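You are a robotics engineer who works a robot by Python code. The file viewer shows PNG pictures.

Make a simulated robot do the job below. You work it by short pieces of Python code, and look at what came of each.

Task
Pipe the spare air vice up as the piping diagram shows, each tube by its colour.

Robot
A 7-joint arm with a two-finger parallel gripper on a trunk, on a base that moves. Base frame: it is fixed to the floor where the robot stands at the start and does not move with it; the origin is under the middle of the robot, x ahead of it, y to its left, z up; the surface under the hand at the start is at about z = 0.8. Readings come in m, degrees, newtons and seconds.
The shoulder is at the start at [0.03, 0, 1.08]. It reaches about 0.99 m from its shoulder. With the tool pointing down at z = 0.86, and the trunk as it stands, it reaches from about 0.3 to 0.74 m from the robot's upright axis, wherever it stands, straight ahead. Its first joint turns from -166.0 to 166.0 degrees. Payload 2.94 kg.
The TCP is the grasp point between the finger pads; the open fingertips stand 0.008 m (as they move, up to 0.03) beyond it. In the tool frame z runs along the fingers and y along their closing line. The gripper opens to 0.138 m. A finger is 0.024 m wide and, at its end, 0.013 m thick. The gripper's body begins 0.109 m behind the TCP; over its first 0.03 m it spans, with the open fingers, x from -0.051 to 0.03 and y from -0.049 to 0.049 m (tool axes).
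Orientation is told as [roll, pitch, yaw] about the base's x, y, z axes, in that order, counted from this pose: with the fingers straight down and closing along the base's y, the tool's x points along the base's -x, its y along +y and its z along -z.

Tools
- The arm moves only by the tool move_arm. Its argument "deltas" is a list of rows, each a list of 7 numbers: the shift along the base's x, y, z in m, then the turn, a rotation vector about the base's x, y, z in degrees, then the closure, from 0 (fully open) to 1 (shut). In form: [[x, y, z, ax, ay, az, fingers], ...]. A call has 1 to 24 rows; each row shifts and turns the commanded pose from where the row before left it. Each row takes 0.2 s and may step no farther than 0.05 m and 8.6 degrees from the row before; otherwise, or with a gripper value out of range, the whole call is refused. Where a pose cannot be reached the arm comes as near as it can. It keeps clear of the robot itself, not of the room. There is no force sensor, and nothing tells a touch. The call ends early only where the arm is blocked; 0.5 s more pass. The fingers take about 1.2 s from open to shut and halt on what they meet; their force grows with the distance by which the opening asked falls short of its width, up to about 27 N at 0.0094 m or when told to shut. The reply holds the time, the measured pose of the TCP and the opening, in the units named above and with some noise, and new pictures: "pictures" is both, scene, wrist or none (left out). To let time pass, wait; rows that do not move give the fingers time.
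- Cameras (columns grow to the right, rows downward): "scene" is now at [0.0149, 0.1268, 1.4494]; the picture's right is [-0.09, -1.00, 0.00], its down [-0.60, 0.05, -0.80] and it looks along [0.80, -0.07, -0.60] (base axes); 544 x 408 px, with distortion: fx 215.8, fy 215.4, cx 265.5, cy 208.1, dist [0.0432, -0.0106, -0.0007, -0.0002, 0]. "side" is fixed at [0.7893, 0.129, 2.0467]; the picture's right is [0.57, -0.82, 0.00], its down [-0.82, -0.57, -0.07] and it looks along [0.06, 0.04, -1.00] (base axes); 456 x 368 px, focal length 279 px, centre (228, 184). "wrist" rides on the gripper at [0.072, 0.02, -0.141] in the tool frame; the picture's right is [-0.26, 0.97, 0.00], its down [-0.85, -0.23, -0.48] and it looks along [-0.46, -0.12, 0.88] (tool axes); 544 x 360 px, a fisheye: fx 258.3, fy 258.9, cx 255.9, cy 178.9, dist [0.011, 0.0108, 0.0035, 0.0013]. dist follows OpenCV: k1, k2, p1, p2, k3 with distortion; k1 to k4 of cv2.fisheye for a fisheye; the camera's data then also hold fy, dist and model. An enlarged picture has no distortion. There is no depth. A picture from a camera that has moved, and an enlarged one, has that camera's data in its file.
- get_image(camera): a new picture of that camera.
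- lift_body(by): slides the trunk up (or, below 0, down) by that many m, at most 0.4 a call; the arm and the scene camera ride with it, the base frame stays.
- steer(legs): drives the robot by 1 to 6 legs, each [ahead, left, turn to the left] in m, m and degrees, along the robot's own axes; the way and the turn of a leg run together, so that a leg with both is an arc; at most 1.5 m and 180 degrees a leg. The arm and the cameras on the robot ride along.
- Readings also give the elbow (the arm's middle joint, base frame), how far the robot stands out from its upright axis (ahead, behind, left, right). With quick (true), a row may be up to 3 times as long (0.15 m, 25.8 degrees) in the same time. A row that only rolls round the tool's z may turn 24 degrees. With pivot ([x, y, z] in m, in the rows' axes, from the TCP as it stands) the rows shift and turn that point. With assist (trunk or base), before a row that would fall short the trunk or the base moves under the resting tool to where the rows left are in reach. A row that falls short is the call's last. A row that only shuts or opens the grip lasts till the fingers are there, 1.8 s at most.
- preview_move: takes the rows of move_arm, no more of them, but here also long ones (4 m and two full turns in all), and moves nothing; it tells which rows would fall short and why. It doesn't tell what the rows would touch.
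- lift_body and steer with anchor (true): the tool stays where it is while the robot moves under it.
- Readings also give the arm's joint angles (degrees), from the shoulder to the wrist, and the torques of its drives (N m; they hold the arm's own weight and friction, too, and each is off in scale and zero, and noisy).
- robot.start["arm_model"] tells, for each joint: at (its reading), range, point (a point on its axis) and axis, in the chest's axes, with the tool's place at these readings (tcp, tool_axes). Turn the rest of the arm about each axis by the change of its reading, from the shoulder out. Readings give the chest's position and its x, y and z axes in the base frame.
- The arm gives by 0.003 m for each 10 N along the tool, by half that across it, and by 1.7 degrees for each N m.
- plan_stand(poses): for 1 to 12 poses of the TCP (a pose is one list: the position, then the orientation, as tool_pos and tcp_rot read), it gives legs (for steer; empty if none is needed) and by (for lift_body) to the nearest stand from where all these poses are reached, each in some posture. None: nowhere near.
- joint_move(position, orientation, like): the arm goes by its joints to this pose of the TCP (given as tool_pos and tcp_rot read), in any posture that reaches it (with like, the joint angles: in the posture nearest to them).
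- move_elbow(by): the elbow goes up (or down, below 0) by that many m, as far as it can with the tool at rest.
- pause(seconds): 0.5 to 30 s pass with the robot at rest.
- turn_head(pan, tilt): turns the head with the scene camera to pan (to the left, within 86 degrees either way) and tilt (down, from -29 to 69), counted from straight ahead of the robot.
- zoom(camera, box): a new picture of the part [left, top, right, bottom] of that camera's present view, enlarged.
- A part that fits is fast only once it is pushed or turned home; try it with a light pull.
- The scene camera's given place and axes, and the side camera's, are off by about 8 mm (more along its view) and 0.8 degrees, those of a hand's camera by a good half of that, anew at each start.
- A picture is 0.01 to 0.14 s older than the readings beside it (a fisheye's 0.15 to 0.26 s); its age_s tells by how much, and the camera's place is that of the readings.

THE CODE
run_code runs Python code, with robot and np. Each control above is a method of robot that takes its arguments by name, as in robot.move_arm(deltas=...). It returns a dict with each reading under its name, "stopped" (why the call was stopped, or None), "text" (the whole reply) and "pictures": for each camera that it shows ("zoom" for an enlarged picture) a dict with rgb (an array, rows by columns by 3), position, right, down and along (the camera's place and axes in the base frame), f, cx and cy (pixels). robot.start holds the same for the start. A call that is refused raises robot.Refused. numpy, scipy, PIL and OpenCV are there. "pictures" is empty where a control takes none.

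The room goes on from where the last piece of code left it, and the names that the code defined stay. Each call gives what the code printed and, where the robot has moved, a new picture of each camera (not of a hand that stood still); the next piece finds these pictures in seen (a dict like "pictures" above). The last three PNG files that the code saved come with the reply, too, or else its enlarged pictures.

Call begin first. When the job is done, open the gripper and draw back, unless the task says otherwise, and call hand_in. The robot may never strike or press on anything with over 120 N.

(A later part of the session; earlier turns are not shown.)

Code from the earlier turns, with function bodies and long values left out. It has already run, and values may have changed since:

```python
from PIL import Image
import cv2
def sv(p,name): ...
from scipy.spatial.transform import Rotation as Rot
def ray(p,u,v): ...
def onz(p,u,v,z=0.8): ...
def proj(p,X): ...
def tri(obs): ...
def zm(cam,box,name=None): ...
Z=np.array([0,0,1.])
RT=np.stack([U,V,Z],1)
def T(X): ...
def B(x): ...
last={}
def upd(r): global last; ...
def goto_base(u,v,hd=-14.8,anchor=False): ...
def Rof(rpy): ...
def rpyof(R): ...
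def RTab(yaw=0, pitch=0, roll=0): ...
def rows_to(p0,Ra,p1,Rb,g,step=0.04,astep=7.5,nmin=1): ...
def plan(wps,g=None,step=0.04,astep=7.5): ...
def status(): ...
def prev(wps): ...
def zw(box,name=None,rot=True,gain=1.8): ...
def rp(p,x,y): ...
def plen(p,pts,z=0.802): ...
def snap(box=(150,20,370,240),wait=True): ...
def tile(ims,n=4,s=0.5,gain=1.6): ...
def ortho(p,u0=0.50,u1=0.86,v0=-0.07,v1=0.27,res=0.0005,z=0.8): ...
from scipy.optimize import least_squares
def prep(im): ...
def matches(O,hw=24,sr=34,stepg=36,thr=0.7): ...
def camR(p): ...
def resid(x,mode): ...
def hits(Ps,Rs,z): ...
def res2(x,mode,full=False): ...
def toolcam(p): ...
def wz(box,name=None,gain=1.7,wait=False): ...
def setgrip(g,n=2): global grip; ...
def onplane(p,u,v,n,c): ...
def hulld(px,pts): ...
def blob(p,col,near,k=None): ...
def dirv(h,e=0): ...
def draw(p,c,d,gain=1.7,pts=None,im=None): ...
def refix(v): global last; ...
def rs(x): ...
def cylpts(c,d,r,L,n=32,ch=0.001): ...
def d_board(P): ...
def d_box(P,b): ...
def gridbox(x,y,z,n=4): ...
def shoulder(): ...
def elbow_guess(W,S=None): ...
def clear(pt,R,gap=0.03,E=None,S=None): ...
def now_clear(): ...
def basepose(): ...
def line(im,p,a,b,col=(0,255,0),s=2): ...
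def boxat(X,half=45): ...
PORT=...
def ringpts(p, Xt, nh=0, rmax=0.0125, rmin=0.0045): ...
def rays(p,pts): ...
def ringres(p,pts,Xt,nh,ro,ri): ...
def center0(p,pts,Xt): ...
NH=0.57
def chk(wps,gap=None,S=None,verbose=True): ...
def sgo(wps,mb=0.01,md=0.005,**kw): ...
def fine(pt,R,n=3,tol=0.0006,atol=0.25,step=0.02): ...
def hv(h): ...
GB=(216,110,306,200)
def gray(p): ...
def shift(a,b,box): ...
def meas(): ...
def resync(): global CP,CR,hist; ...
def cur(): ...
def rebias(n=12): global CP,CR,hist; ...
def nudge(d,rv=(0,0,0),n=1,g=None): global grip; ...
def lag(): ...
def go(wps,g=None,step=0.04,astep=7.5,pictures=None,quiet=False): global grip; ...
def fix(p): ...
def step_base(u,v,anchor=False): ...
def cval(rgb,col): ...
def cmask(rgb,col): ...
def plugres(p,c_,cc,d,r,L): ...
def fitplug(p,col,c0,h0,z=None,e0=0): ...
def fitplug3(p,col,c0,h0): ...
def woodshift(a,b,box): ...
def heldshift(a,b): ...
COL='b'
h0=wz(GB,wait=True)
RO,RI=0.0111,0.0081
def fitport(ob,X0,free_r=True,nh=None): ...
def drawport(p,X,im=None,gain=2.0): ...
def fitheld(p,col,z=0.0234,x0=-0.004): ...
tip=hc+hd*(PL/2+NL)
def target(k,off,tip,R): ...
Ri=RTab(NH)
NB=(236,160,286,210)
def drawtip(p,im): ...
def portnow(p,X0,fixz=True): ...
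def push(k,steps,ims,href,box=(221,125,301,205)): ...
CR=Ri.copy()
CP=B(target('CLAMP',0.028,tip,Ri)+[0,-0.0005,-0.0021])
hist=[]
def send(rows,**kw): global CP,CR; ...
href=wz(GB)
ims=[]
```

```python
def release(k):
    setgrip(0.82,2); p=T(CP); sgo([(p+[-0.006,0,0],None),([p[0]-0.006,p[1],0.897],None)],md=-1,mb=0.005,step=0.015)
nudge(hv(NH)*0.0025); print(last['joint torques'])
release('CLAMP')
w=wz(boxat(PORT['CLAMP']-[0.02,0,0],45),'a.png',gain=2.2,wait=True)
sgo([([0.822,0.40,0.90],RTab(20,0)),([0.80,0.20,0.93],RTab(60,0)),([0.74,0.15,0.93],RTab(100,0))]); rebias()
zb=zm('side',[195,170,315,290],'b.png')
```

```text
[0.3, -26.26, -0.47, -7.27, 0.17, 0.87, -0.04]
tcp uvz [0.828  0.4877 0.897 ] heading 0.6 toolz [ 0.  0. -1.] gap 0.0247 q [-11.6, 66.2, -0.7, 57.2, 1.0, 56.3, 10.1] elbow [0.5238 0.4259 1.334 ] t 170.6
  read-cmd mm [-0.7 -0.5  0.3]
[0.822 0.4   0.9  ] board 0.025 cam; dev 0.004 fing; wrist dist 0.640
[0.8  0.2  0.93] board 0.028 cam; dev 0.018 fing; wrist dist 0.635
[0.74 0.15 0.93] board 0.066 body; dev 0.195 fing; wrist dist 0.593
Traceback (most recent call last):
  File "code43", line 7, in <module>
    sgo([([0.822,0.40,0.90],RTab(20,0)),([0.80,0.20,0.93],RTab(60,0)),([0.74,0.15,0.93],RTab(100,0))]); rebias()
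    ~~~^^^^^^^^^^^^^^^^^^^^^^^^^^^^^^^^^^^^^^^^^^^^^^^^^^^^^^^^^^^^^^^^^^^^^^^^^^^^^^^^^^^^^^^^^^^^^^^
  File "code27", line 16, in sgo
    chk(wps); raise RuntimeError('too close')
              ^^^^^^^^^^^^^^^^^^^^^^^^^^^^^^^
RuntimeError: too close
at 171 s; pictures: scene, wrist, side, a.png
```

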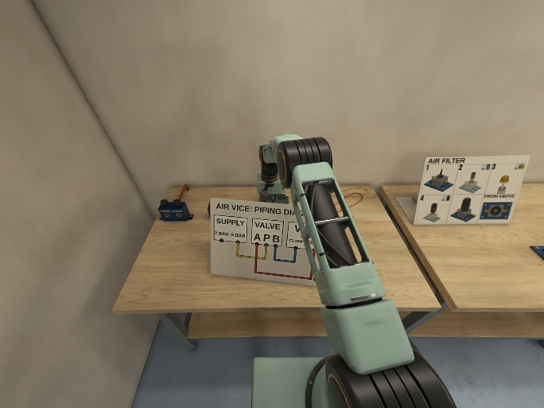

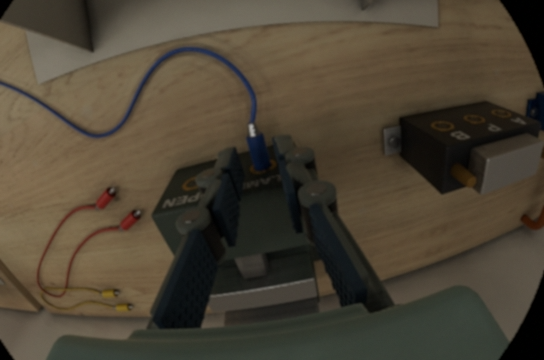

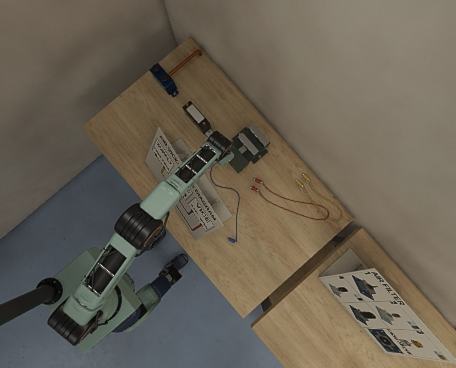

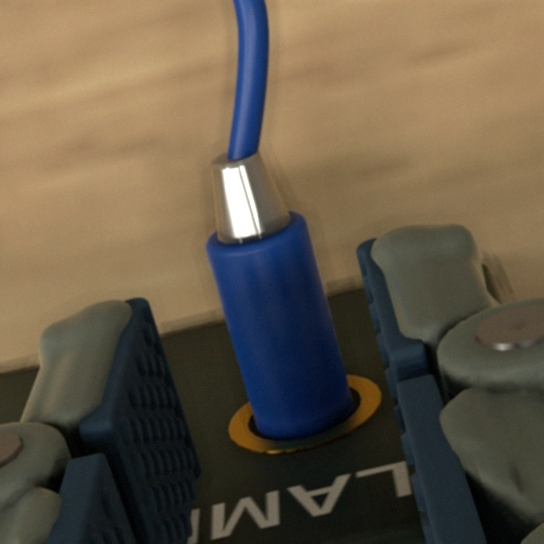

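```python
sgo([([0.82,0.47,0.90],RTab(0,0)),([0.82,0.35,0.90],RTab(0,0)),([0.80,0.20,0.93],RTab(60,0)),([0.74,0.15,0.93],RTab(100,0)),([0.66,0.16,0.90],RTab(105,0))],md=0.004); rebias()
setgrip(0.75)
w=wz((186,60,326,200),'a.png',wait=True)
zb=zm('side',[195,170,315,290],'b.png')
```

```text
tcp uvz [0.66 0.16 0.9 ] heading 105.0 toolz [ 0.  0. -1.] gap 0.0247 q [38.0, 49.1, 20.5, 97.8, -25.3, 37.9, -108.9] elbow [0.4226 0.1874 1.4282] t 175.7
  read-cmd mm [ 0.6 -1.1  0.1]
rebias mm [ 0.2 -0.5 -0.7] deg [ 0.33 -0.11  0.03] n 6
at 177 s; pictures: scene, wrist, side, a.png, b.png
```

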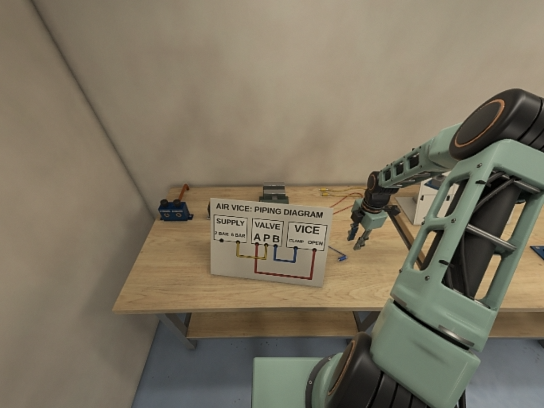

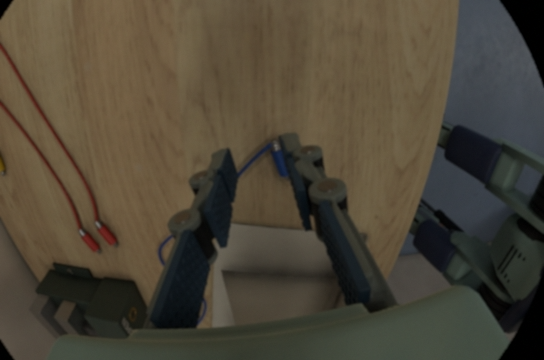

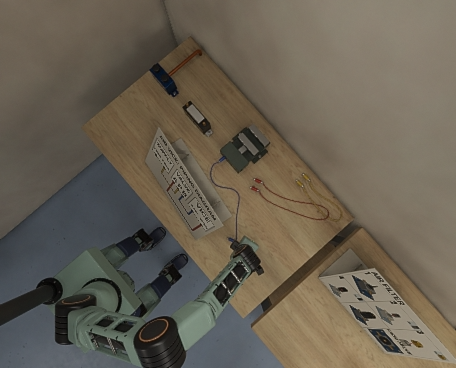

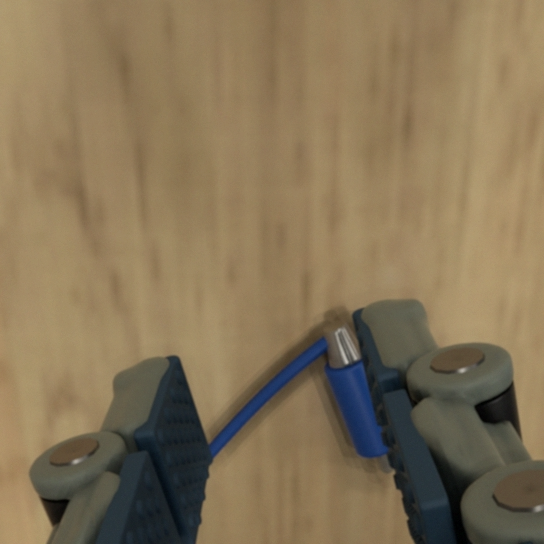

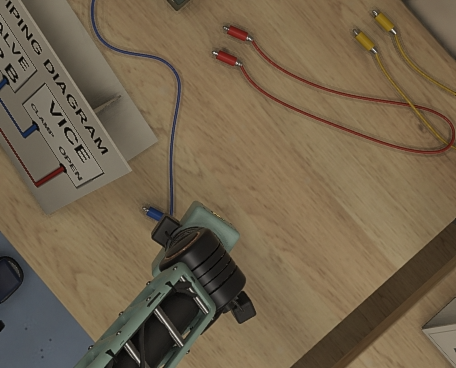

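```python
c0=T(onz(w,357,410,0.807)); print(c0)
sgo([([c0[0]+0.003,c0[1]-0.008,0.865],RTab(108,0))])
w=wz(boxat(c0,45),wait=True); c,h,e=fitplug(w,'b',c0,108); print(c,h,e)
def drawfingers(p,im,gp,h,gap):
    a=hv(h); b=hv(h+90)
    for s in (1,-1):
        P=np.array([gp*[1,1,0]+[0,0,0.804]+a*x+b*s*y for x,y in [(-.012,gap/2),(.012,gap/2),(.012,gap/2+.013),(-.012,gap/2+.013)]])
        cv2.polylines(im,[np.round(proj(p,P@RT.T)*16).astype(np.int32)],True,(255,255,0),1,cv2.LINE_AA,4)
    return im
setgrip(0.55); w=wz(boxat(c0,45),wait=True)
Image.fromarray(drawfingers(w,draw(w,B(c),dirv(h)),c-0.002*hv(h),h,0.021)).save('a.png')
```

```text
[0.6374 0.1957 0.807 ]
tcp uvz [0.6404 0.1877 0.865 ] heading 108.0 toolz [ 0.  0. -1.] gap 0.034 q [34.1, 50.5, 17.7, 103.3, -28.6, 30.7, -105.4] elbow [0.4391 0.2016 1.4225] t 177.8
  read-cmd mm [-0.2  0.1  0.8]
[0.6347 0.1946 0.807 ] 112.1704984389131 0.43782843527325355
at 180 s; pictures: scene, wrist, side, a.png
```

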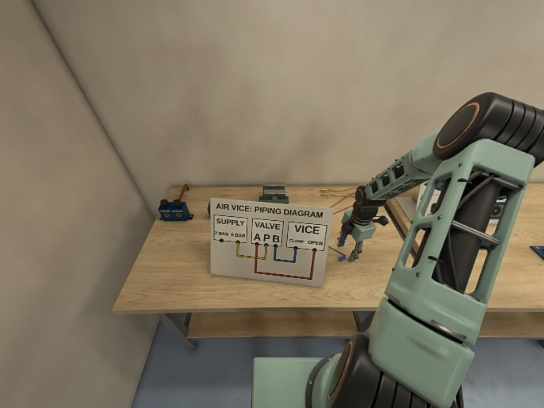

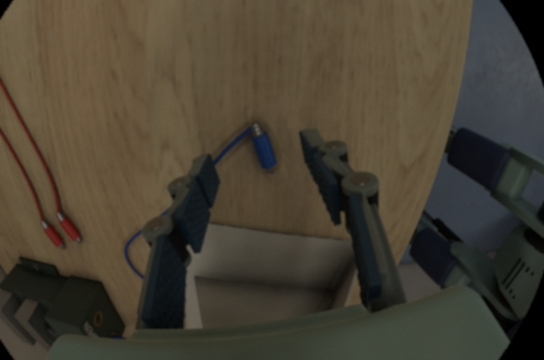

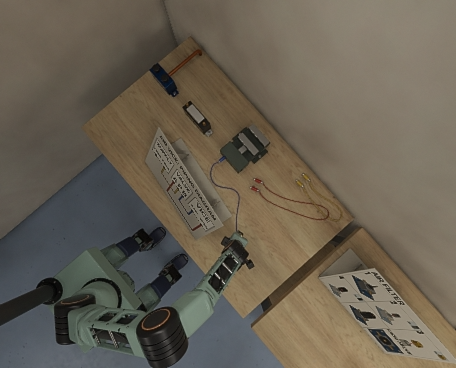

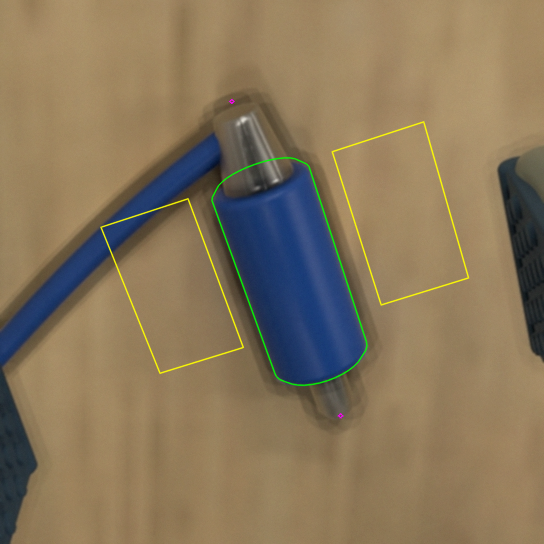

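```python
setgrip(0.85)
gp=c+0.006*hv(h); gp[2]=0.845
sgo([(gp,RTab(h))],quiet=True)
w=wz(GB,wait=True); c,h,e=fitplug(w,'b',c,h); print(c,h,e); ims=[w['rgb']]
gp=c+0.006*hv(h); gp[2]=0.8315
sgo([(gp,RTab(h))],step=0.008); print(last['joint torques'])
w=wz(GB,wait=True); ims.append(w['rgb'])
nudge(-0.009*hv(h),n=3); w=wz(GB,wait=True); ims.append(w['rgb']); c,h,e=fitplug(w,'b',c,h); print(c,h,e,'in tool',CR.T@(B(c)-CP),last['joint torques'],lag())
Image.fromarray(tile(ims,n=3,s=0.8,gain=1.8)).save('a.png')
```

```text
[0.632 0.2   0.845] board 0.010 body; dev 0.236 body; wrist dist 0.486
Traceback (most recent call last):
  File "code46", line 4, in <module>
    sgo([(gp,RTab(h))],quiet=True)
    ~~~^^^^^^^^^^^^^^^^^^^^^^^^^^^
  File "code27", line 16, in sgo
    chk(wps); raise RuntimeError('too close')
              ^^^^^^^^^^^^^^^^^^^^^^^^^^^^^^^
RuntimeError: too close
at 181 s; pictures: scene, wrist, side
```

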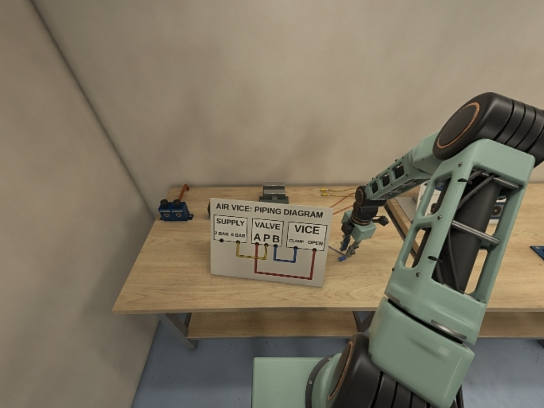

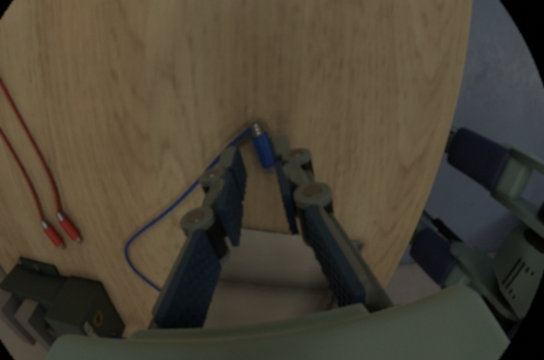

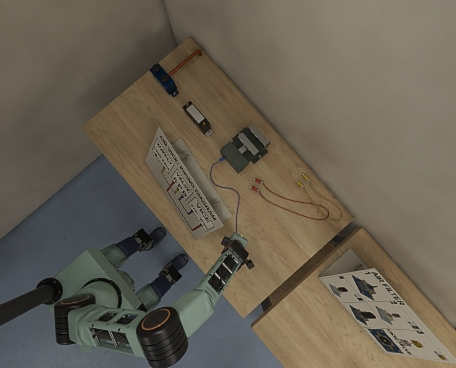

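```python
HP=dict(cam=gridbox((.05,.10),(0,.04),(-.18,-.125)),body=np.r_[gridbox((-.033,.033),(-.055,.055),(-.2,-.105),5),gridbox((-.056,-.03),(-.022,.022),(-.19,-.11),4)])
gp=c+0.006*hv(h); gp[2]=0.845
sgo([(gp,RTab(h))],quiet=True); now_clear()
w=wz(GB,wait=True); c,h,e=fitplug(w,'b',c,h); print(c,h,e); ims=[w['rgb']]
gp=c+0.006*hv(h); gp[2]=0.8315
sgo([(gp,RTab(h))],step=0.008); print(last['joint torques'])
w=wz(GB,wait=True); ims.append(w['rgb'])
nudge(-0.009*hv(h),n=3); w=wz(GB,wait=True); ims.append(w['rgb']); c,h,e=fitplug(w,'b',c,h); print(c,h,e,'in tool',CR.T@(B(c)-CP),last['joint torques'],lag())
Image.fromarray(tile(ims,n=3,s=0.8,gain=1.8)).save('a.png')
```

```text
clear now: board 0.021 body; dev 0.241 body; wrist dist 0.486
[0.6354 0.1947 0.807 ] 111.87884106603298 0.5255154773614725
tcp uvz [0.6332 0.2003 0.8315] heading 111.9 toolz [ 0.  0. -1.] gap 0.0206 q [32.1, 53.9, 16.2, 104.1, -31.4, 26.5, -105.5] elbow [0.4517 0.202  1.4044] t 182.7
  read-cmd mm [ 0.3 -0.2  1.6]
[0.52, -19.35, 1.57, -4.01, -0.09, 0.07, -0.05]
[0.6347 0.1937 0.807 ] 112.31582515908323 0.9466140745642218 in tool [-0.0024  0.0011  0.0245] [0.42, -19.71, 1.44, -4.12, 0.03, -0.04, 0.01] [ 1.2 -0.5  1.3]
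at 185 s; pictures: scene, wrist, side, a.png
```

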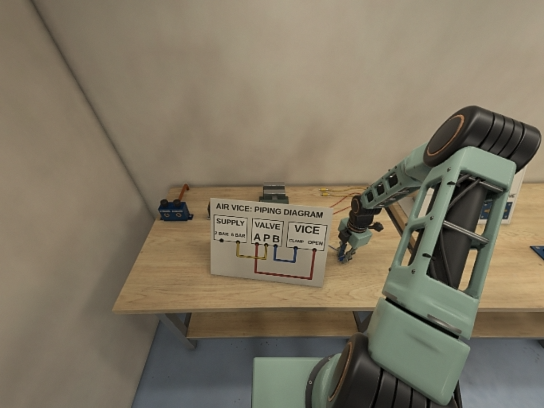

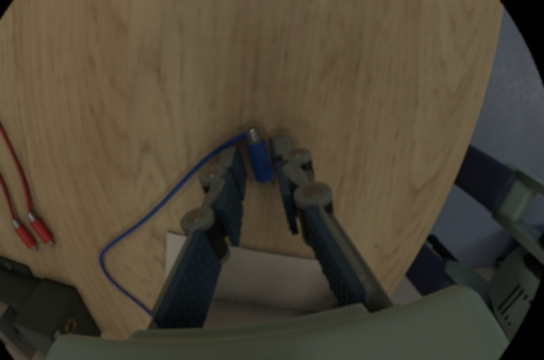

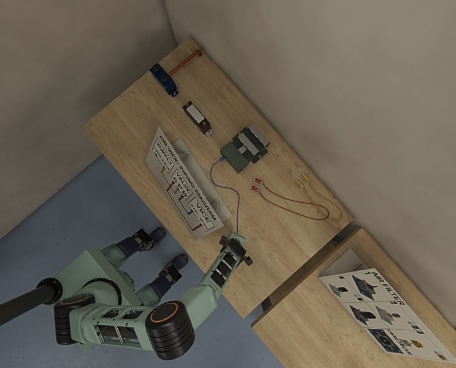

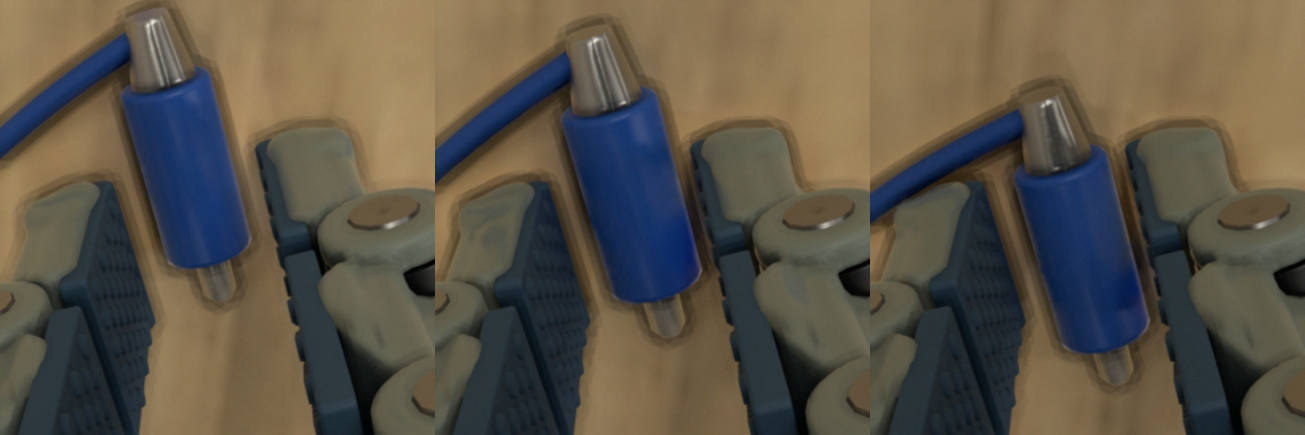

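```python
def touchdown(col,c,h,nmax=8):
    # step down until the plug's picture stops following the commanded motion
    w=wz(GB,wait=True); c1,h1,e=fitplug(w,col,c,h)
    for i in range(nmax):
        nudge([0,0,-0.0006]); w=wz(GB,wait=True); c2,h2,e=fitplug(w,col,c1,h1); d=(c2-c1)@hv(h1)*1000
        print('  z %.4f app %.2f'%(CP[2],d),lag(),last['joint torques'][1])
        if d<-0.22: nudge([0,0,0.0006]); return True
        c1,h1=c2,h2
    return False
def grab(col,gmax=0.945):
    global COL,h0
    COL=col
    for g in (0.88,0.91,gmax): setgrip(g,2)
    h0=wz(GB,wait=True); print('gap',last['finger_gap'])
    nudge([0,0,0.012],n=3); w=wz(GB,wait=True); print('lifted',heldshift(h0,w),last['finger_gap']); return w
nudge(T(CR@np.array([0.0008,0.001,0])))
print(touchdown('b',c,h)); zc=CP[2]
w=grab('b')
nudge([0,0,0.03],n=2); w2=wz(GB,wait=True); print(heldshift(h0,w2)); hc,hd=fitheld(w2,'b')
Image.fromarray(tile([h0['rgb'],w['rgb'],w2['rgb']],n=3,s=0.8,gain=1.8)).save('a.png')
```

```text
z 0.8309 app -0.31 [-0.2 -0.4  1.6] -19.45
True
gap 0.0139
lifted [(1, 0), (0, 0)] 0.0139
[(0, 0), (0, 0)]
held [-0.0022 -0.001  -2.9816] 2.14 free [ -0.0012  -0.0007   0.0207  -4.2211 -11.9428] 1.73
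at 192 s; pictures: scene, wrist, side, a.png
```

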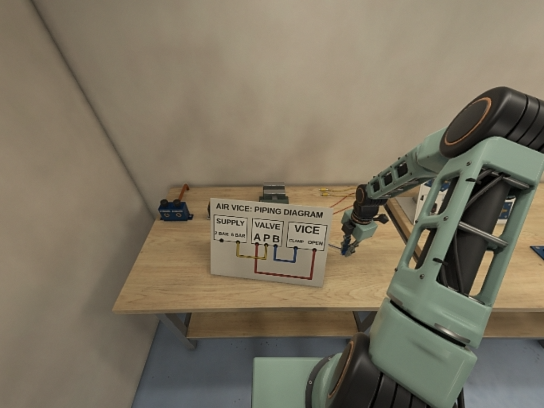

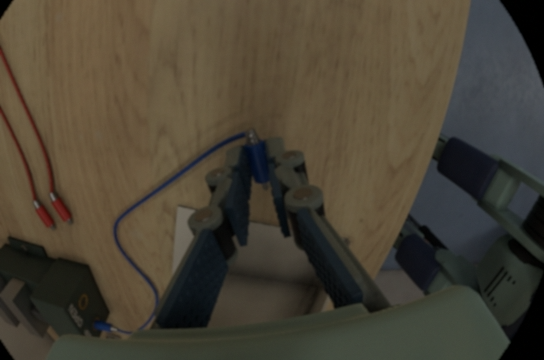

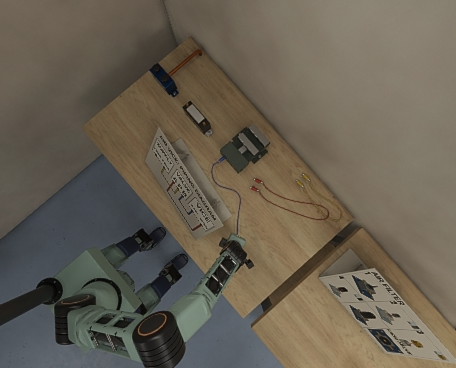

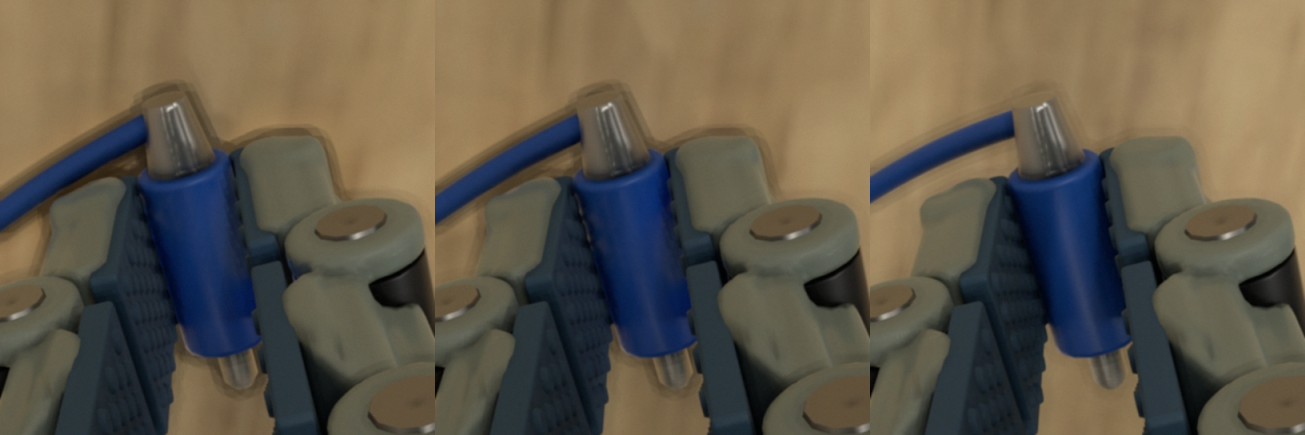

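```python
PORT['B']=np.array([.8455,.660,.8477]); PORT['P']=np.array([.845,.702,.8477]); PORT['A']=np.array([.8446,.744,.8477]); PORT['S6']=np.array([.843,.905,.8477])
S_=np.array([0.184,0.60,1.22])
for k in 'BPA':
    for roll in (0,-10,-15,-20):
        R_=RTab(NH,0,roll); print(k,roll,clear(target(k,-0.004,tip,R_),R_,0.014,S=S_))
a=zm('scene',[335,195,405,265],'a.png')
a=zm('side',[225,235,275,280],'b.png')
```

```text
B 0 (np.float64(0.0012188744316757227), 'cam', np.float64(0.01940281908862492), 'fing', np.float64(0.6378294351030549))
B -10 (np.float64(0.0017902915824107239), 'cam', np.float64(0.019448601692204304), 'fing', np.float64(0.6447698033565702))
B -15 (np.float64(0.01670684258600281), 'cam', np.float64(0.019478370257819178), 'fing', np.float64(0.6500827802107827))
B -20 (np.float64(0.02984097800432437), 'cam', np.float64(0.019494406514427576), 'fing', np.float64(0.6565367602563628))
P 0 (np.float64(0.007025823649127099), 'cam', np.float64(0.019894950561817337), 'fing', np.float64(0.6426717177345669))
P -10 (np.float64(0.03867776390556301), 'cam', np.float64(0.01994860169220436), 'fing', np.float64(0.6528682723926094))
P -15 (np.float64(0.05099396370002265), 'cam', np.float64(0.019978370257819233), 'fing', np.float64(0.6597189173347774))
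P -20 (np.float64(0.06223105257494542), 'cam', np.float64(0.01999440651442763), 'fing', np.float64(0.6676265615376458))
A 0 (np.float64(0.04873537209349458), 'cam', np.float64(0.020294950561817293), 'fing', np.float64(0.6502936680666244))
A -10 (np.float64(0.06676676558785383), 'body', np.float64(0.020348601692204316), 'fing', np.float64(0.6636264990880664))
A -15 (np.float64(0.07662057161505795), 'body', np.float64(0.02037837025781919), 'fing', np.float64(0.671940991483545))
A -20 (np.float64(0.08935555093376099), 'body', np.float64(0.020394406514427588), 'fing', np.float64(0.6812225057123754))
at 192 s; pictures: a.png, b.png
```

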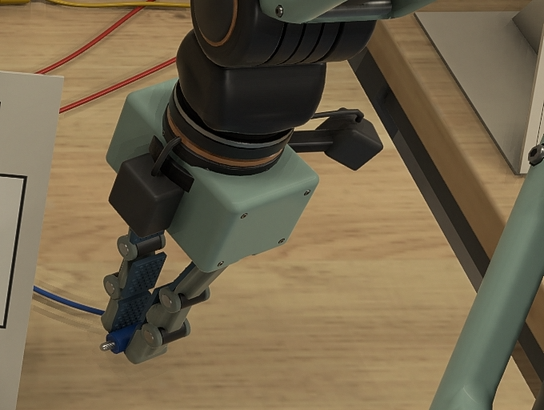

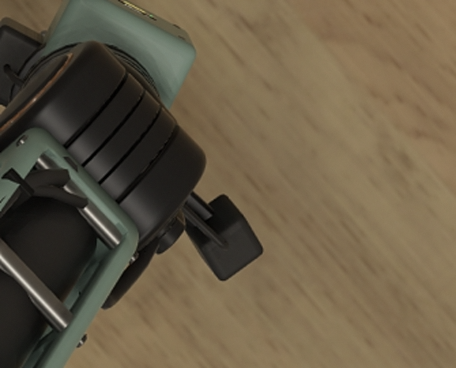

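```python
sgo([([0.72,0.17,0.90],RTab(100,0)),([0.80,0.25,0.915],RTab(85,0)),([0.803,0.45,0.92],RTab(75,0))],step=0.025)
print(heldshift(h0,wz(GB,wait=True)),last['finger_gap']); now_clear()
r=step_base(0.155,0.64,anchor=True); now_clear()
print(heldshift(h0,wz(GB,wait=True)),last['finger_gap'])
a=zm('side',[175,110,275,210],'b.png')
```

```text
tcp uvz [0.803 0.45  0.92 ] heading 75.0 toolz [ 0.  0. -1.] gap 0.0139 q [-0.3, 59.9, 15.0, 67.8, -16.0, 54.7, -57.6] elbow [0.5141 0.3693 1.3723] t 196.0
  read-cmd mm [-1.1  1.7  1.1]
[(1, 0), (-28, 16)] 0.0139
clear now: board 0.050 body; dev 0.024 fing; wrist dist 0.625
base (array([0.1548, 0.6378, 1.2194]), np.float64(-14.861665828840618)) [0.703, 0.283, 0.283, 0.283]
tcp uvz [0.8028 0.4485 0.9225] heading 75.0 toolz [-0.0038 -0.0008 -1.    ] gap 0.0139 q [24.5, 63.6, 15.3, 60.1, -16.3, 58.5, -83.8] elbow [0.4944 0.5064 1.3514] t 202.6
clear now: board 0.050 body; dev 0.026 fing; wrist dist 0.648
[(1, 0), (-40, 31)] 0.0139
at 203 s; pictures: scene, wrist, side, b.png
```

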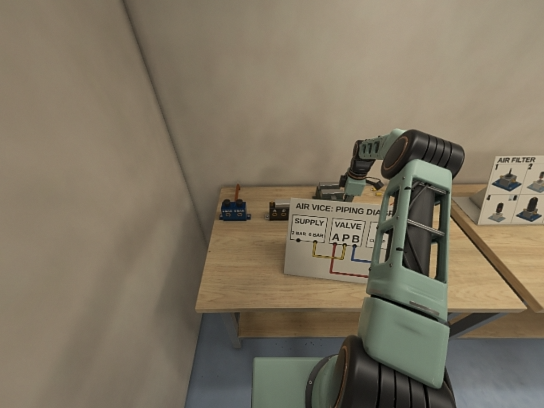

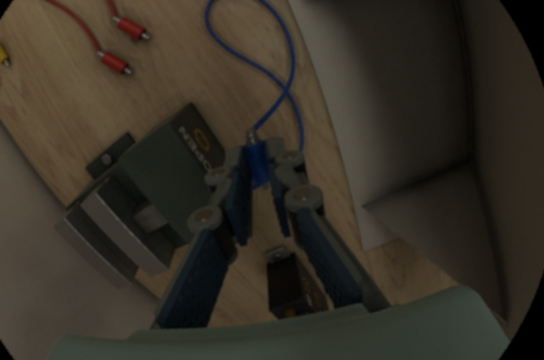

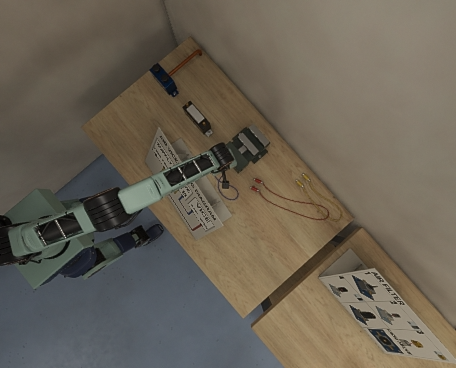

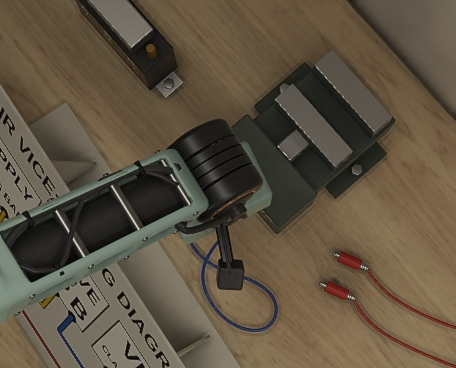

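```python
Ri=RTab(NH,0,-18)
path=[([0.803,0.62,0.91],RTab(70,0)),([0.808,0.70,0.90],RTab(50,0,-12)),([0.81,0.72,0.885],RTab(20,0,-18)),([0.808,0.72,0.875],Ri)]
chk(path)
sgo(path,step=0.025); now_clear(); rebias()
print(heldshift(h0,wz(GB,wait=True)),last['finger_gap'])
a=zm('side',[165,90,265,190],'b.png')
```

```text
[0.803 0.62  0.91 ] board 0.026 cam; dev 0.017 fing; wrist dist 0.619
[0.808 0.7   0.9  ] board 0.000 cam; dev 0.010 fing; wrist dist 0.591
[0.81  0.72  0.885] board 0.000 cam; dev 0.010 fing; wrist dist 0.622
[0.808 0.72  0.875] board 0.031 cam; dev 0.016 fing; wrist dist 0.650
[0.803 0.62  0.91 ] board 0.026 cam; dev 0.017 fing; wrist dist 0.619
[0.808 0.7   0.9  ] board 0.000 cam; dev 0.010 fing; wrist dist 0.591
[0.81  0.72  0.885] board 0.000 cam; dev 0.010 fing; wrist dist 0.622
[0.808 0.72  0.875] board 0.031 cam; dev 0.016 fing; wrist dist 0.650
Traceback (most recent call last):
  File "code51", line 5, in <module>
    sgo(path,step=0.025); now_clear(); rebias()
    ~~~^^^^^^^^^^^^^^^^^
  File "code27", line 16, in sgo
    chk(wps); raise RuntimeError('too close')
              ^^^^^^^^^^^^^^^^^^^^^^^^^^^^^^^
RuntimeError: too close
at 203 s; pictures: none, as the robot has not moved
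```

```python
path=[([0.803,0.58,0.98],RTab(70,0)),([0.808,0.64,1.0],RTab(50,0,-10)),([0.808,0.69,1.0],Ri),([0.808,0.69,0.875],Ri)]
chk(path)
sgo(path,step=0.025,mb=0.015); now_clear(); rebias()
print(heldshift(h0,wz(GB,wait=True)),last['finger_gap'])
a=zm('side',[165,90,265,190],'b.png')
a=zm('scene',[240,150,340,240],'a.png')
```

```text
[0.803 0.58  0.98 ] board 0.034 body; dev 0.029 fing; wrist dist 0.622
[0.808 0.64  1.   ] board 0.026 body; dev 0.065 fing; wrist dist 0.590
[0.808 0.69  1.   ] board 0.025 body; dev 0.068 fing; wrist dist 0.638
[0.808 0.69  0.875] board 0.032 cam; dev 0.026 fing; wrist dist 0.643
tcp uvz [0.808 0.69  0.875] heading 0.6 toolz [ 0.0031 -0.309  -0.9511] gap 0.0139 q [-17.4, 67.5, -9.7, 62.4, -10.7, 54.9, 19.0] elbow [0.5161 0.734  1.3251] t 207.8
  read-cmd mm [ 0.3 -0.5  0.2]
clear now: board 0.037 cam; dev 0.026 fing; wrist dist 0.643
rebias mm [ 0.1 -0.2  0.1] deg [-0.    0.05  0.11] n 2
[(0, 1), (-2, 1)] 0.0139
at 208 s; pictures: scene, wrist, side, b.png, a.png
```

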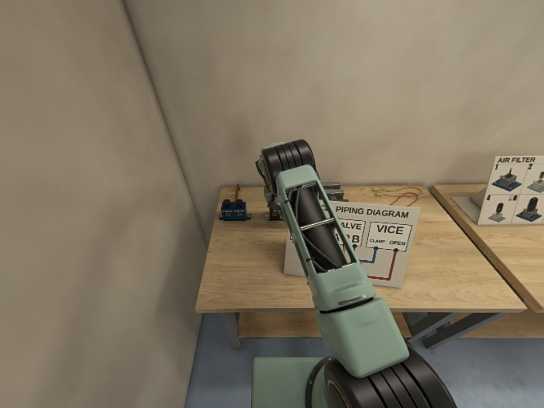

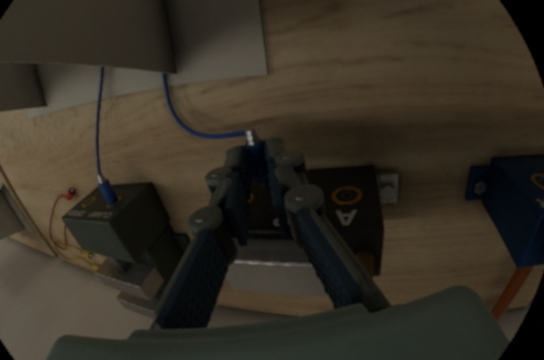

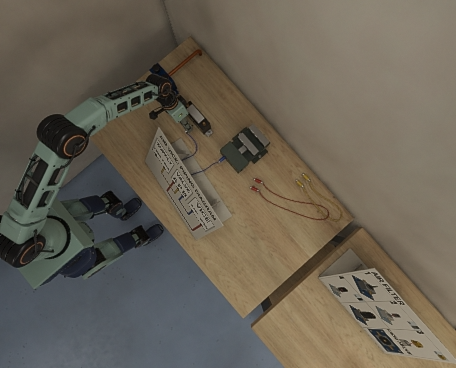

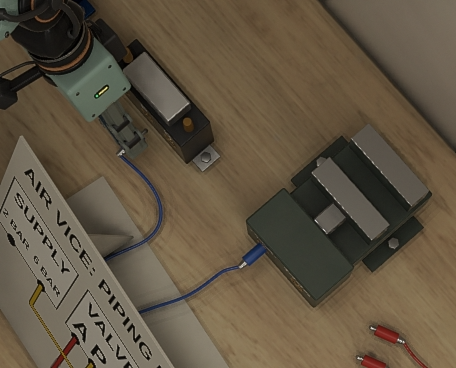

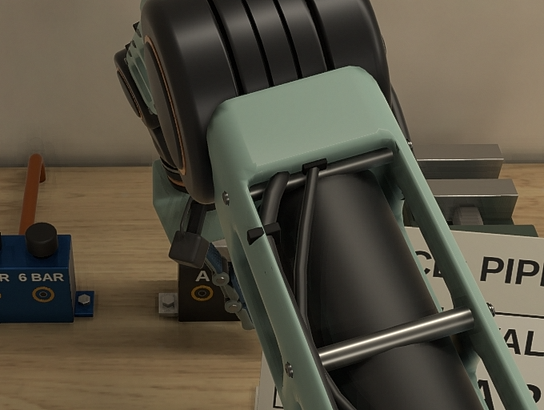

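```python
vobs={k:[] for k in 'BPA'}; ims=[]
for v_,ks in ((0.69,'A'),(0.735,'B'),(0.775,'BP'),(0.668,'A')):
    sgo([([0.808,v_,0.875],Ri)],step=0.025,quiet=True); upd(robot.pause(seconds=0.5))
    for k in ks:
        p=wz(boxat(PORT[k],30)); vobs[k].append(p)
        try:
            x,e=fitport([p],PORT[k],False); print(k,v_,x,e); ims.append(drawport(p,x[:3],gain=2.8))
        except Exception as ex: print(k,v_,'fail',ex); ims.append(p['rgb'])
now_clear(); rebias()
Image.fromarray(tile(ims,n=3,s=0.7,gain=1)).save('a.png')
```

```text
A 0.69 [0.8452 0.7404 0.8472 0.3868 0.0111 0.0081] 0.043999286157765174
B 0.735 [0.8467 0.6554 0.8484 0.9035 0.0111 0.0081] 0.037347054005531066
B 0.775 [0.847  0.6552 0.8479 0.8684 0.0111 0.0081] 0.03504742860102881
P 0.775 [0.8465 0.6972 0.8476 0.8279 0.0111 0.0081] 0.03864339414496959
A 0.668 [0.8447 0.7407 0.8476 0.8885 0.0111 0.0081] 0.03583249040289296
clear now: board 0.020 cam; dev 0.026 fing; wrist dist 0.639
rebias mm [-0.2 -0.4 -0.4] deg [ 0.12  0.02 -0.08] n 6
at 214 s; pictures: scene, wrist, side, a.png
```

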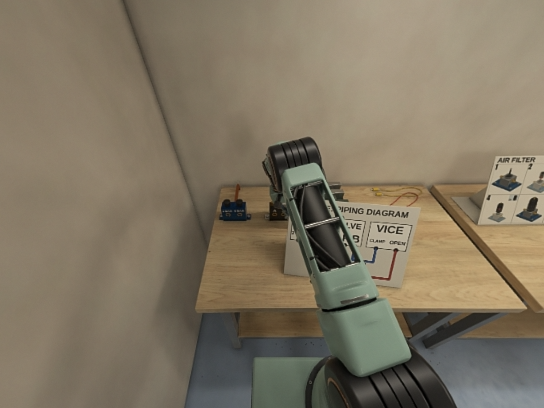

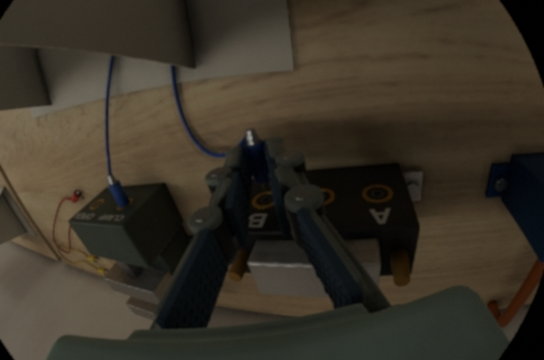

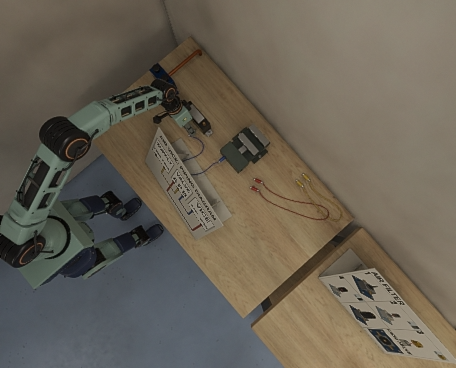

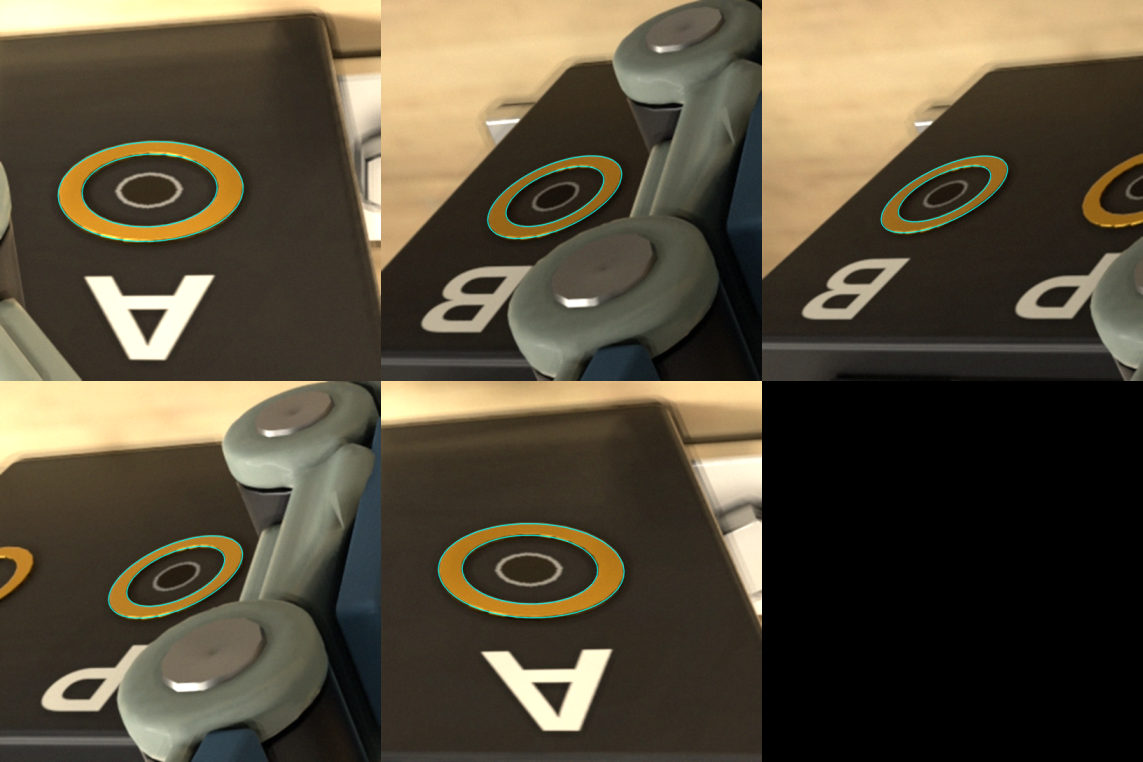

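```python
PORT['B']=np.array([.8464,.655,.8477]); PORT['P']=np.array([.846,.697,.8473]); PORT['A']=np.array([.845,.740,.8472])
tip=np.array([-0.0257,-0.0004,0.0218])
def depth(k): return (T(CP+CR@tip)-PORT[k])@hv(NH)*1000
def lineup(k,R,mb=0.008):
    sgo([(target(k,-0.005,tip,R),R)],md=0.0,mb=mb,step=0.015,quiet=True); ims=[]
    for i in range(2):
        p=wz((226,150,306,230),wait=True); x,e=fitport([p],PORT[k],False); d=CR.T@B(x[:3]-PORT[k]); print('3d fit',((x[:3]-PORT[k])*1000).round(1),round(e,3))
        # keep the depth along the ray from the survey, take the rest from this picture
        o=T(p['position']); ry=(x[:3]-o)/np.linalg.norm(x[:3]-o); PORT[k]=o+ry*((PORT[k]-o)@ry); print(' port',PORT[k])
        sgo([(target(k,-0.003 if i==0 else 0.0,tip,R),R)],md=0.0,mb=mb,quiet=True)
    for i in range(3):
        p=wz(NB,wait=True); ims.append(p['rgb']); print('depth %.1f'%depth(k),lag(),last['joint torques'])
        if i<2: nudge(hv(NH)*0.0012)
    Image.fromarray(tile(ims,n=3,s=0.9,gain=3.0)).save('a.png'); now_clear()
lineup('B',Ri)
```

```text
3d fit [ 1.  -2.1 -1.3] 0.476
 port [0.8462 0.6537 0.8481]
3d fit [ 14.3 -10.7 -22.4] 0.525
 port [0.8456 0.6528 0.8481]
depth -0.0 [-0.6 -0.8  0.5] [0.51, -24.21, -2.7, -6.83, -0.37, 0.19, -0.01]
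depth 1.2 [-0.9 -0.7  0.4] [0.79, -24.46, -2.78, -6.93, -0.46, 0.09, 0.01]
depth 2.4 [-1.8  0.   0.5] [0.71, -24.72, -3.09, -7.97, -0.54, -0.54, 0.0]
clear now: board 0.023 cam; dev 0.011 fing; wrist dist 0.652
at 218 s; pictures: scene, wrist, side, a.png
```

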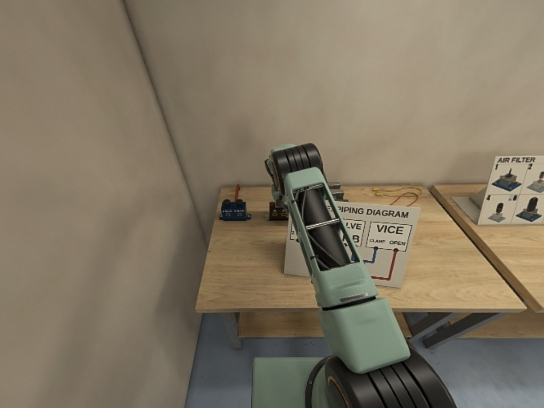

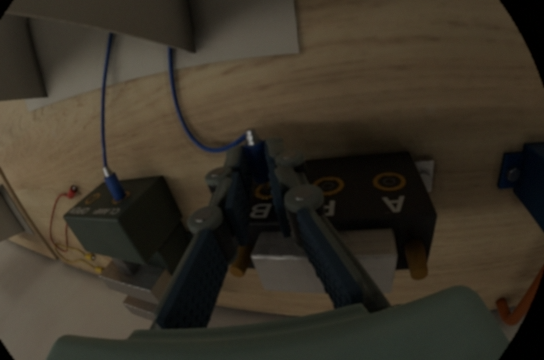

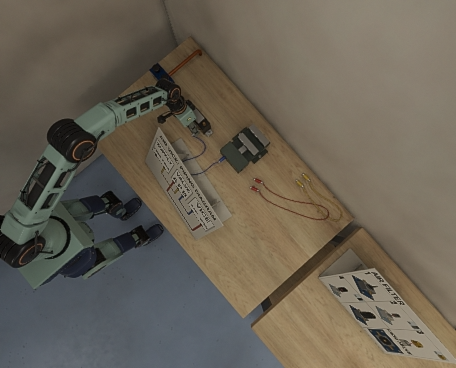

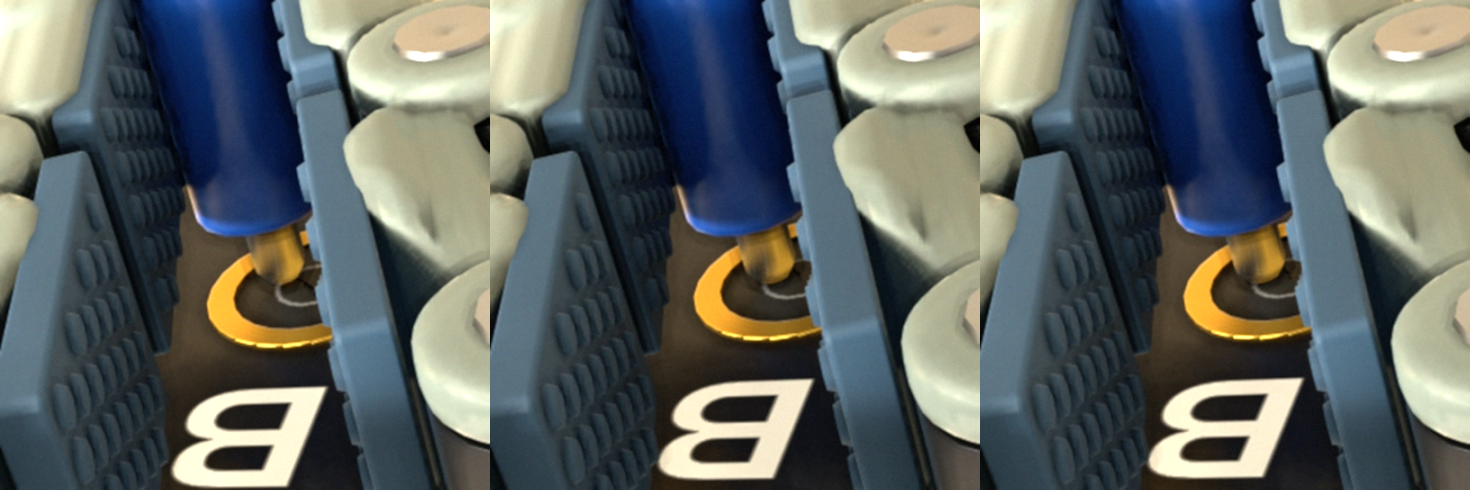

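```python
nudge(-hv(NH)*0.005)
PORT['B']=np.array([.8464,.655,.8477])
def portray(p,X0):
    pts=ringpts(p,X0)
    nose=proj(toolcam(p),cylpts(tip+[0.007,0,0],np.array([-1.,0,0]),0.0036,0.016))
    pts=pts[hulld(nose,pts)>2]
    o=T(p['position']); ry=(X0-o)/np.linalg.norm(X0-o); a=np.cross(ry,Z); a/=np.linalg.norm(a); b=np.cross(ry,a)
    best=None
    for i in (-.002,0,.002):
        for j in (-.0015,0,.0015):
            s=least_squares(lambda x:ringres(p,pts,X0+a*x[0]+b*x[1],NH,RO,RI),[i,j],x_scale=.001,loss='cauchy',f_scale=0.15)
            if best is None or s.cost<best.cost: best=s
    return X0+a*best.x[0]+b*best.x[1],np.median(np.abs(best.fun))
def lineup(k,R,mb=0.008):
    sgo([(target(k,-0.005,tip,R),R)],md=0.0,mb=mb,step=0.015,quiet=True); ims=[]
    p=wz((226,150,306,230),wait=True); X,e=portray(p,PORT[k]); print('shift',((X-PORT[k])*1000).round(1),round(e,3))
    if e<0.2: PORT[k]=X
    ims.append(drawport(p,PORT[k],gain=2.6)/3.0)
    sgo([(target(k,0.0,tip,R),R)],md=0.0,mb=mb,quiet=True)
    for i in range(3):
        p=wz(NB,wait=True); ims.append(p['rgb']); print('depth %.1f'%depth(k),lag(),last['joint torques'])
        if i<2: nudge(hv(NH)*0.0012)
    Image.fromarray(tile(ims,n=2,s=0.9,gain=3.0)).save('a.png'); now_clear()
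lineup('B',Ri)
```

```text
shift [-0.6  0.5 -0.6] 0.138
depth 0.0 [ 0.4  0.8 -0.4] [0.55, -24.46, -2.55, -6.64, -0.4, 0.17, -0.01]
depth 1.2 [-0.   0.  -0.2] [0.41, -24.33, -2.66, -6.93, -0.38, 0.13, 0.01]
depth 2.4 [-0.6  0.1  0.1] [0.52, -24.81, -2.81, -7.64, -0.52, -0.54, -0.02]
clear now: board 0.026 cam; dev 0.011 fing; wrist dist 0.653
at 223 s; pictures: scene, wrist, side, a.png
```

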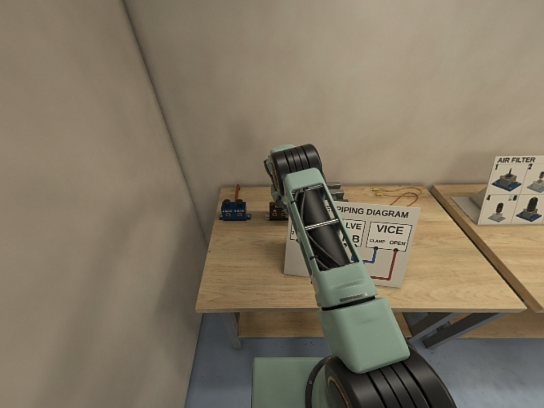

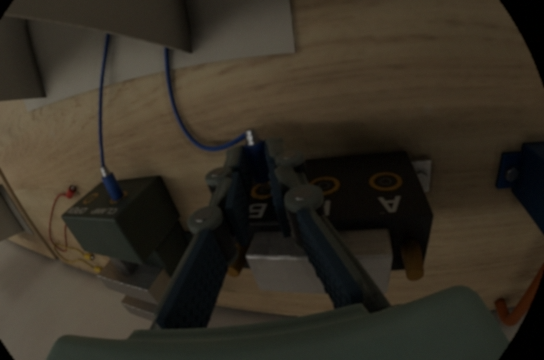

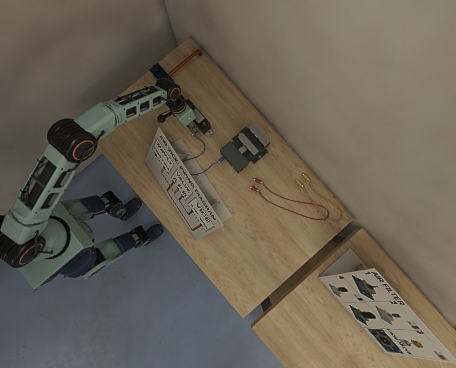

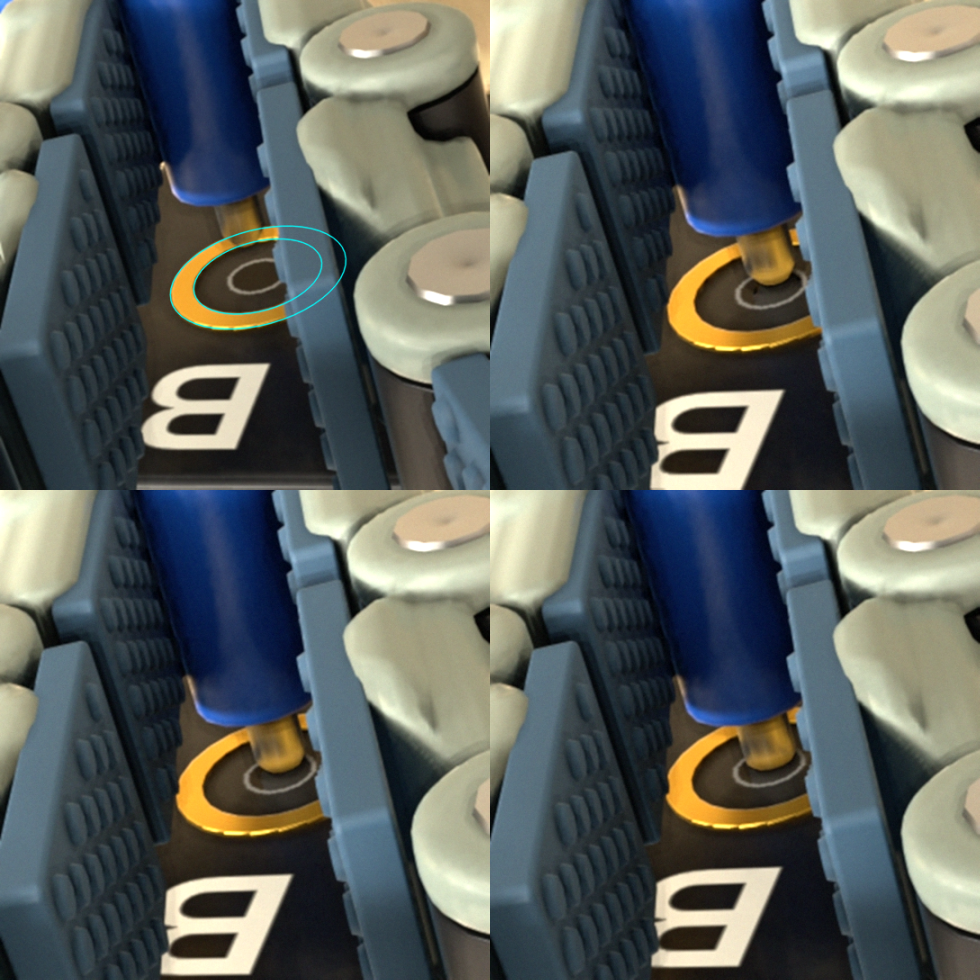

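```python
def retry(k,dz,dy=0.0,back=0.003,steps=(0.0018,0.0012,0.0012)):
    global tip
    nudge(-hv(NH)*back); dt=np.array([0,dy,dz]); tip=tip+dt; nudge(T(CR@(-dt))); ims=[]
    for d in steps:
        nudge(hv(NH)*d); p=wz(NB,wait=True); ims.append(p['rgb']); print('depth %.1f'%depth(k),lag(),last['joint torques'])
    Image.fromarray(tile(ims,n=3,s=0.9,gain=3.0)).save('a.png')
retry('B',0.0018)
```

```text
depth 1.2 [-0.6 -0.1 -1.2] [-0.04, -25.06, -2.53, -7.61, -0.36, -0.06, 0.0]
depth 2.4 [-1.6  0.1 -1.2] [-0.61, -26.23, -2.02, -8.17, -0.27, -0.54, -0.03]
depth 3.6 [-2.7 -0.5 -0.5] [-0.09, -26.37, -2.71, -8.62, -0.5, -0.62, -0.01]
at 227 s; pictures: scene, wrist, side, a.png
```

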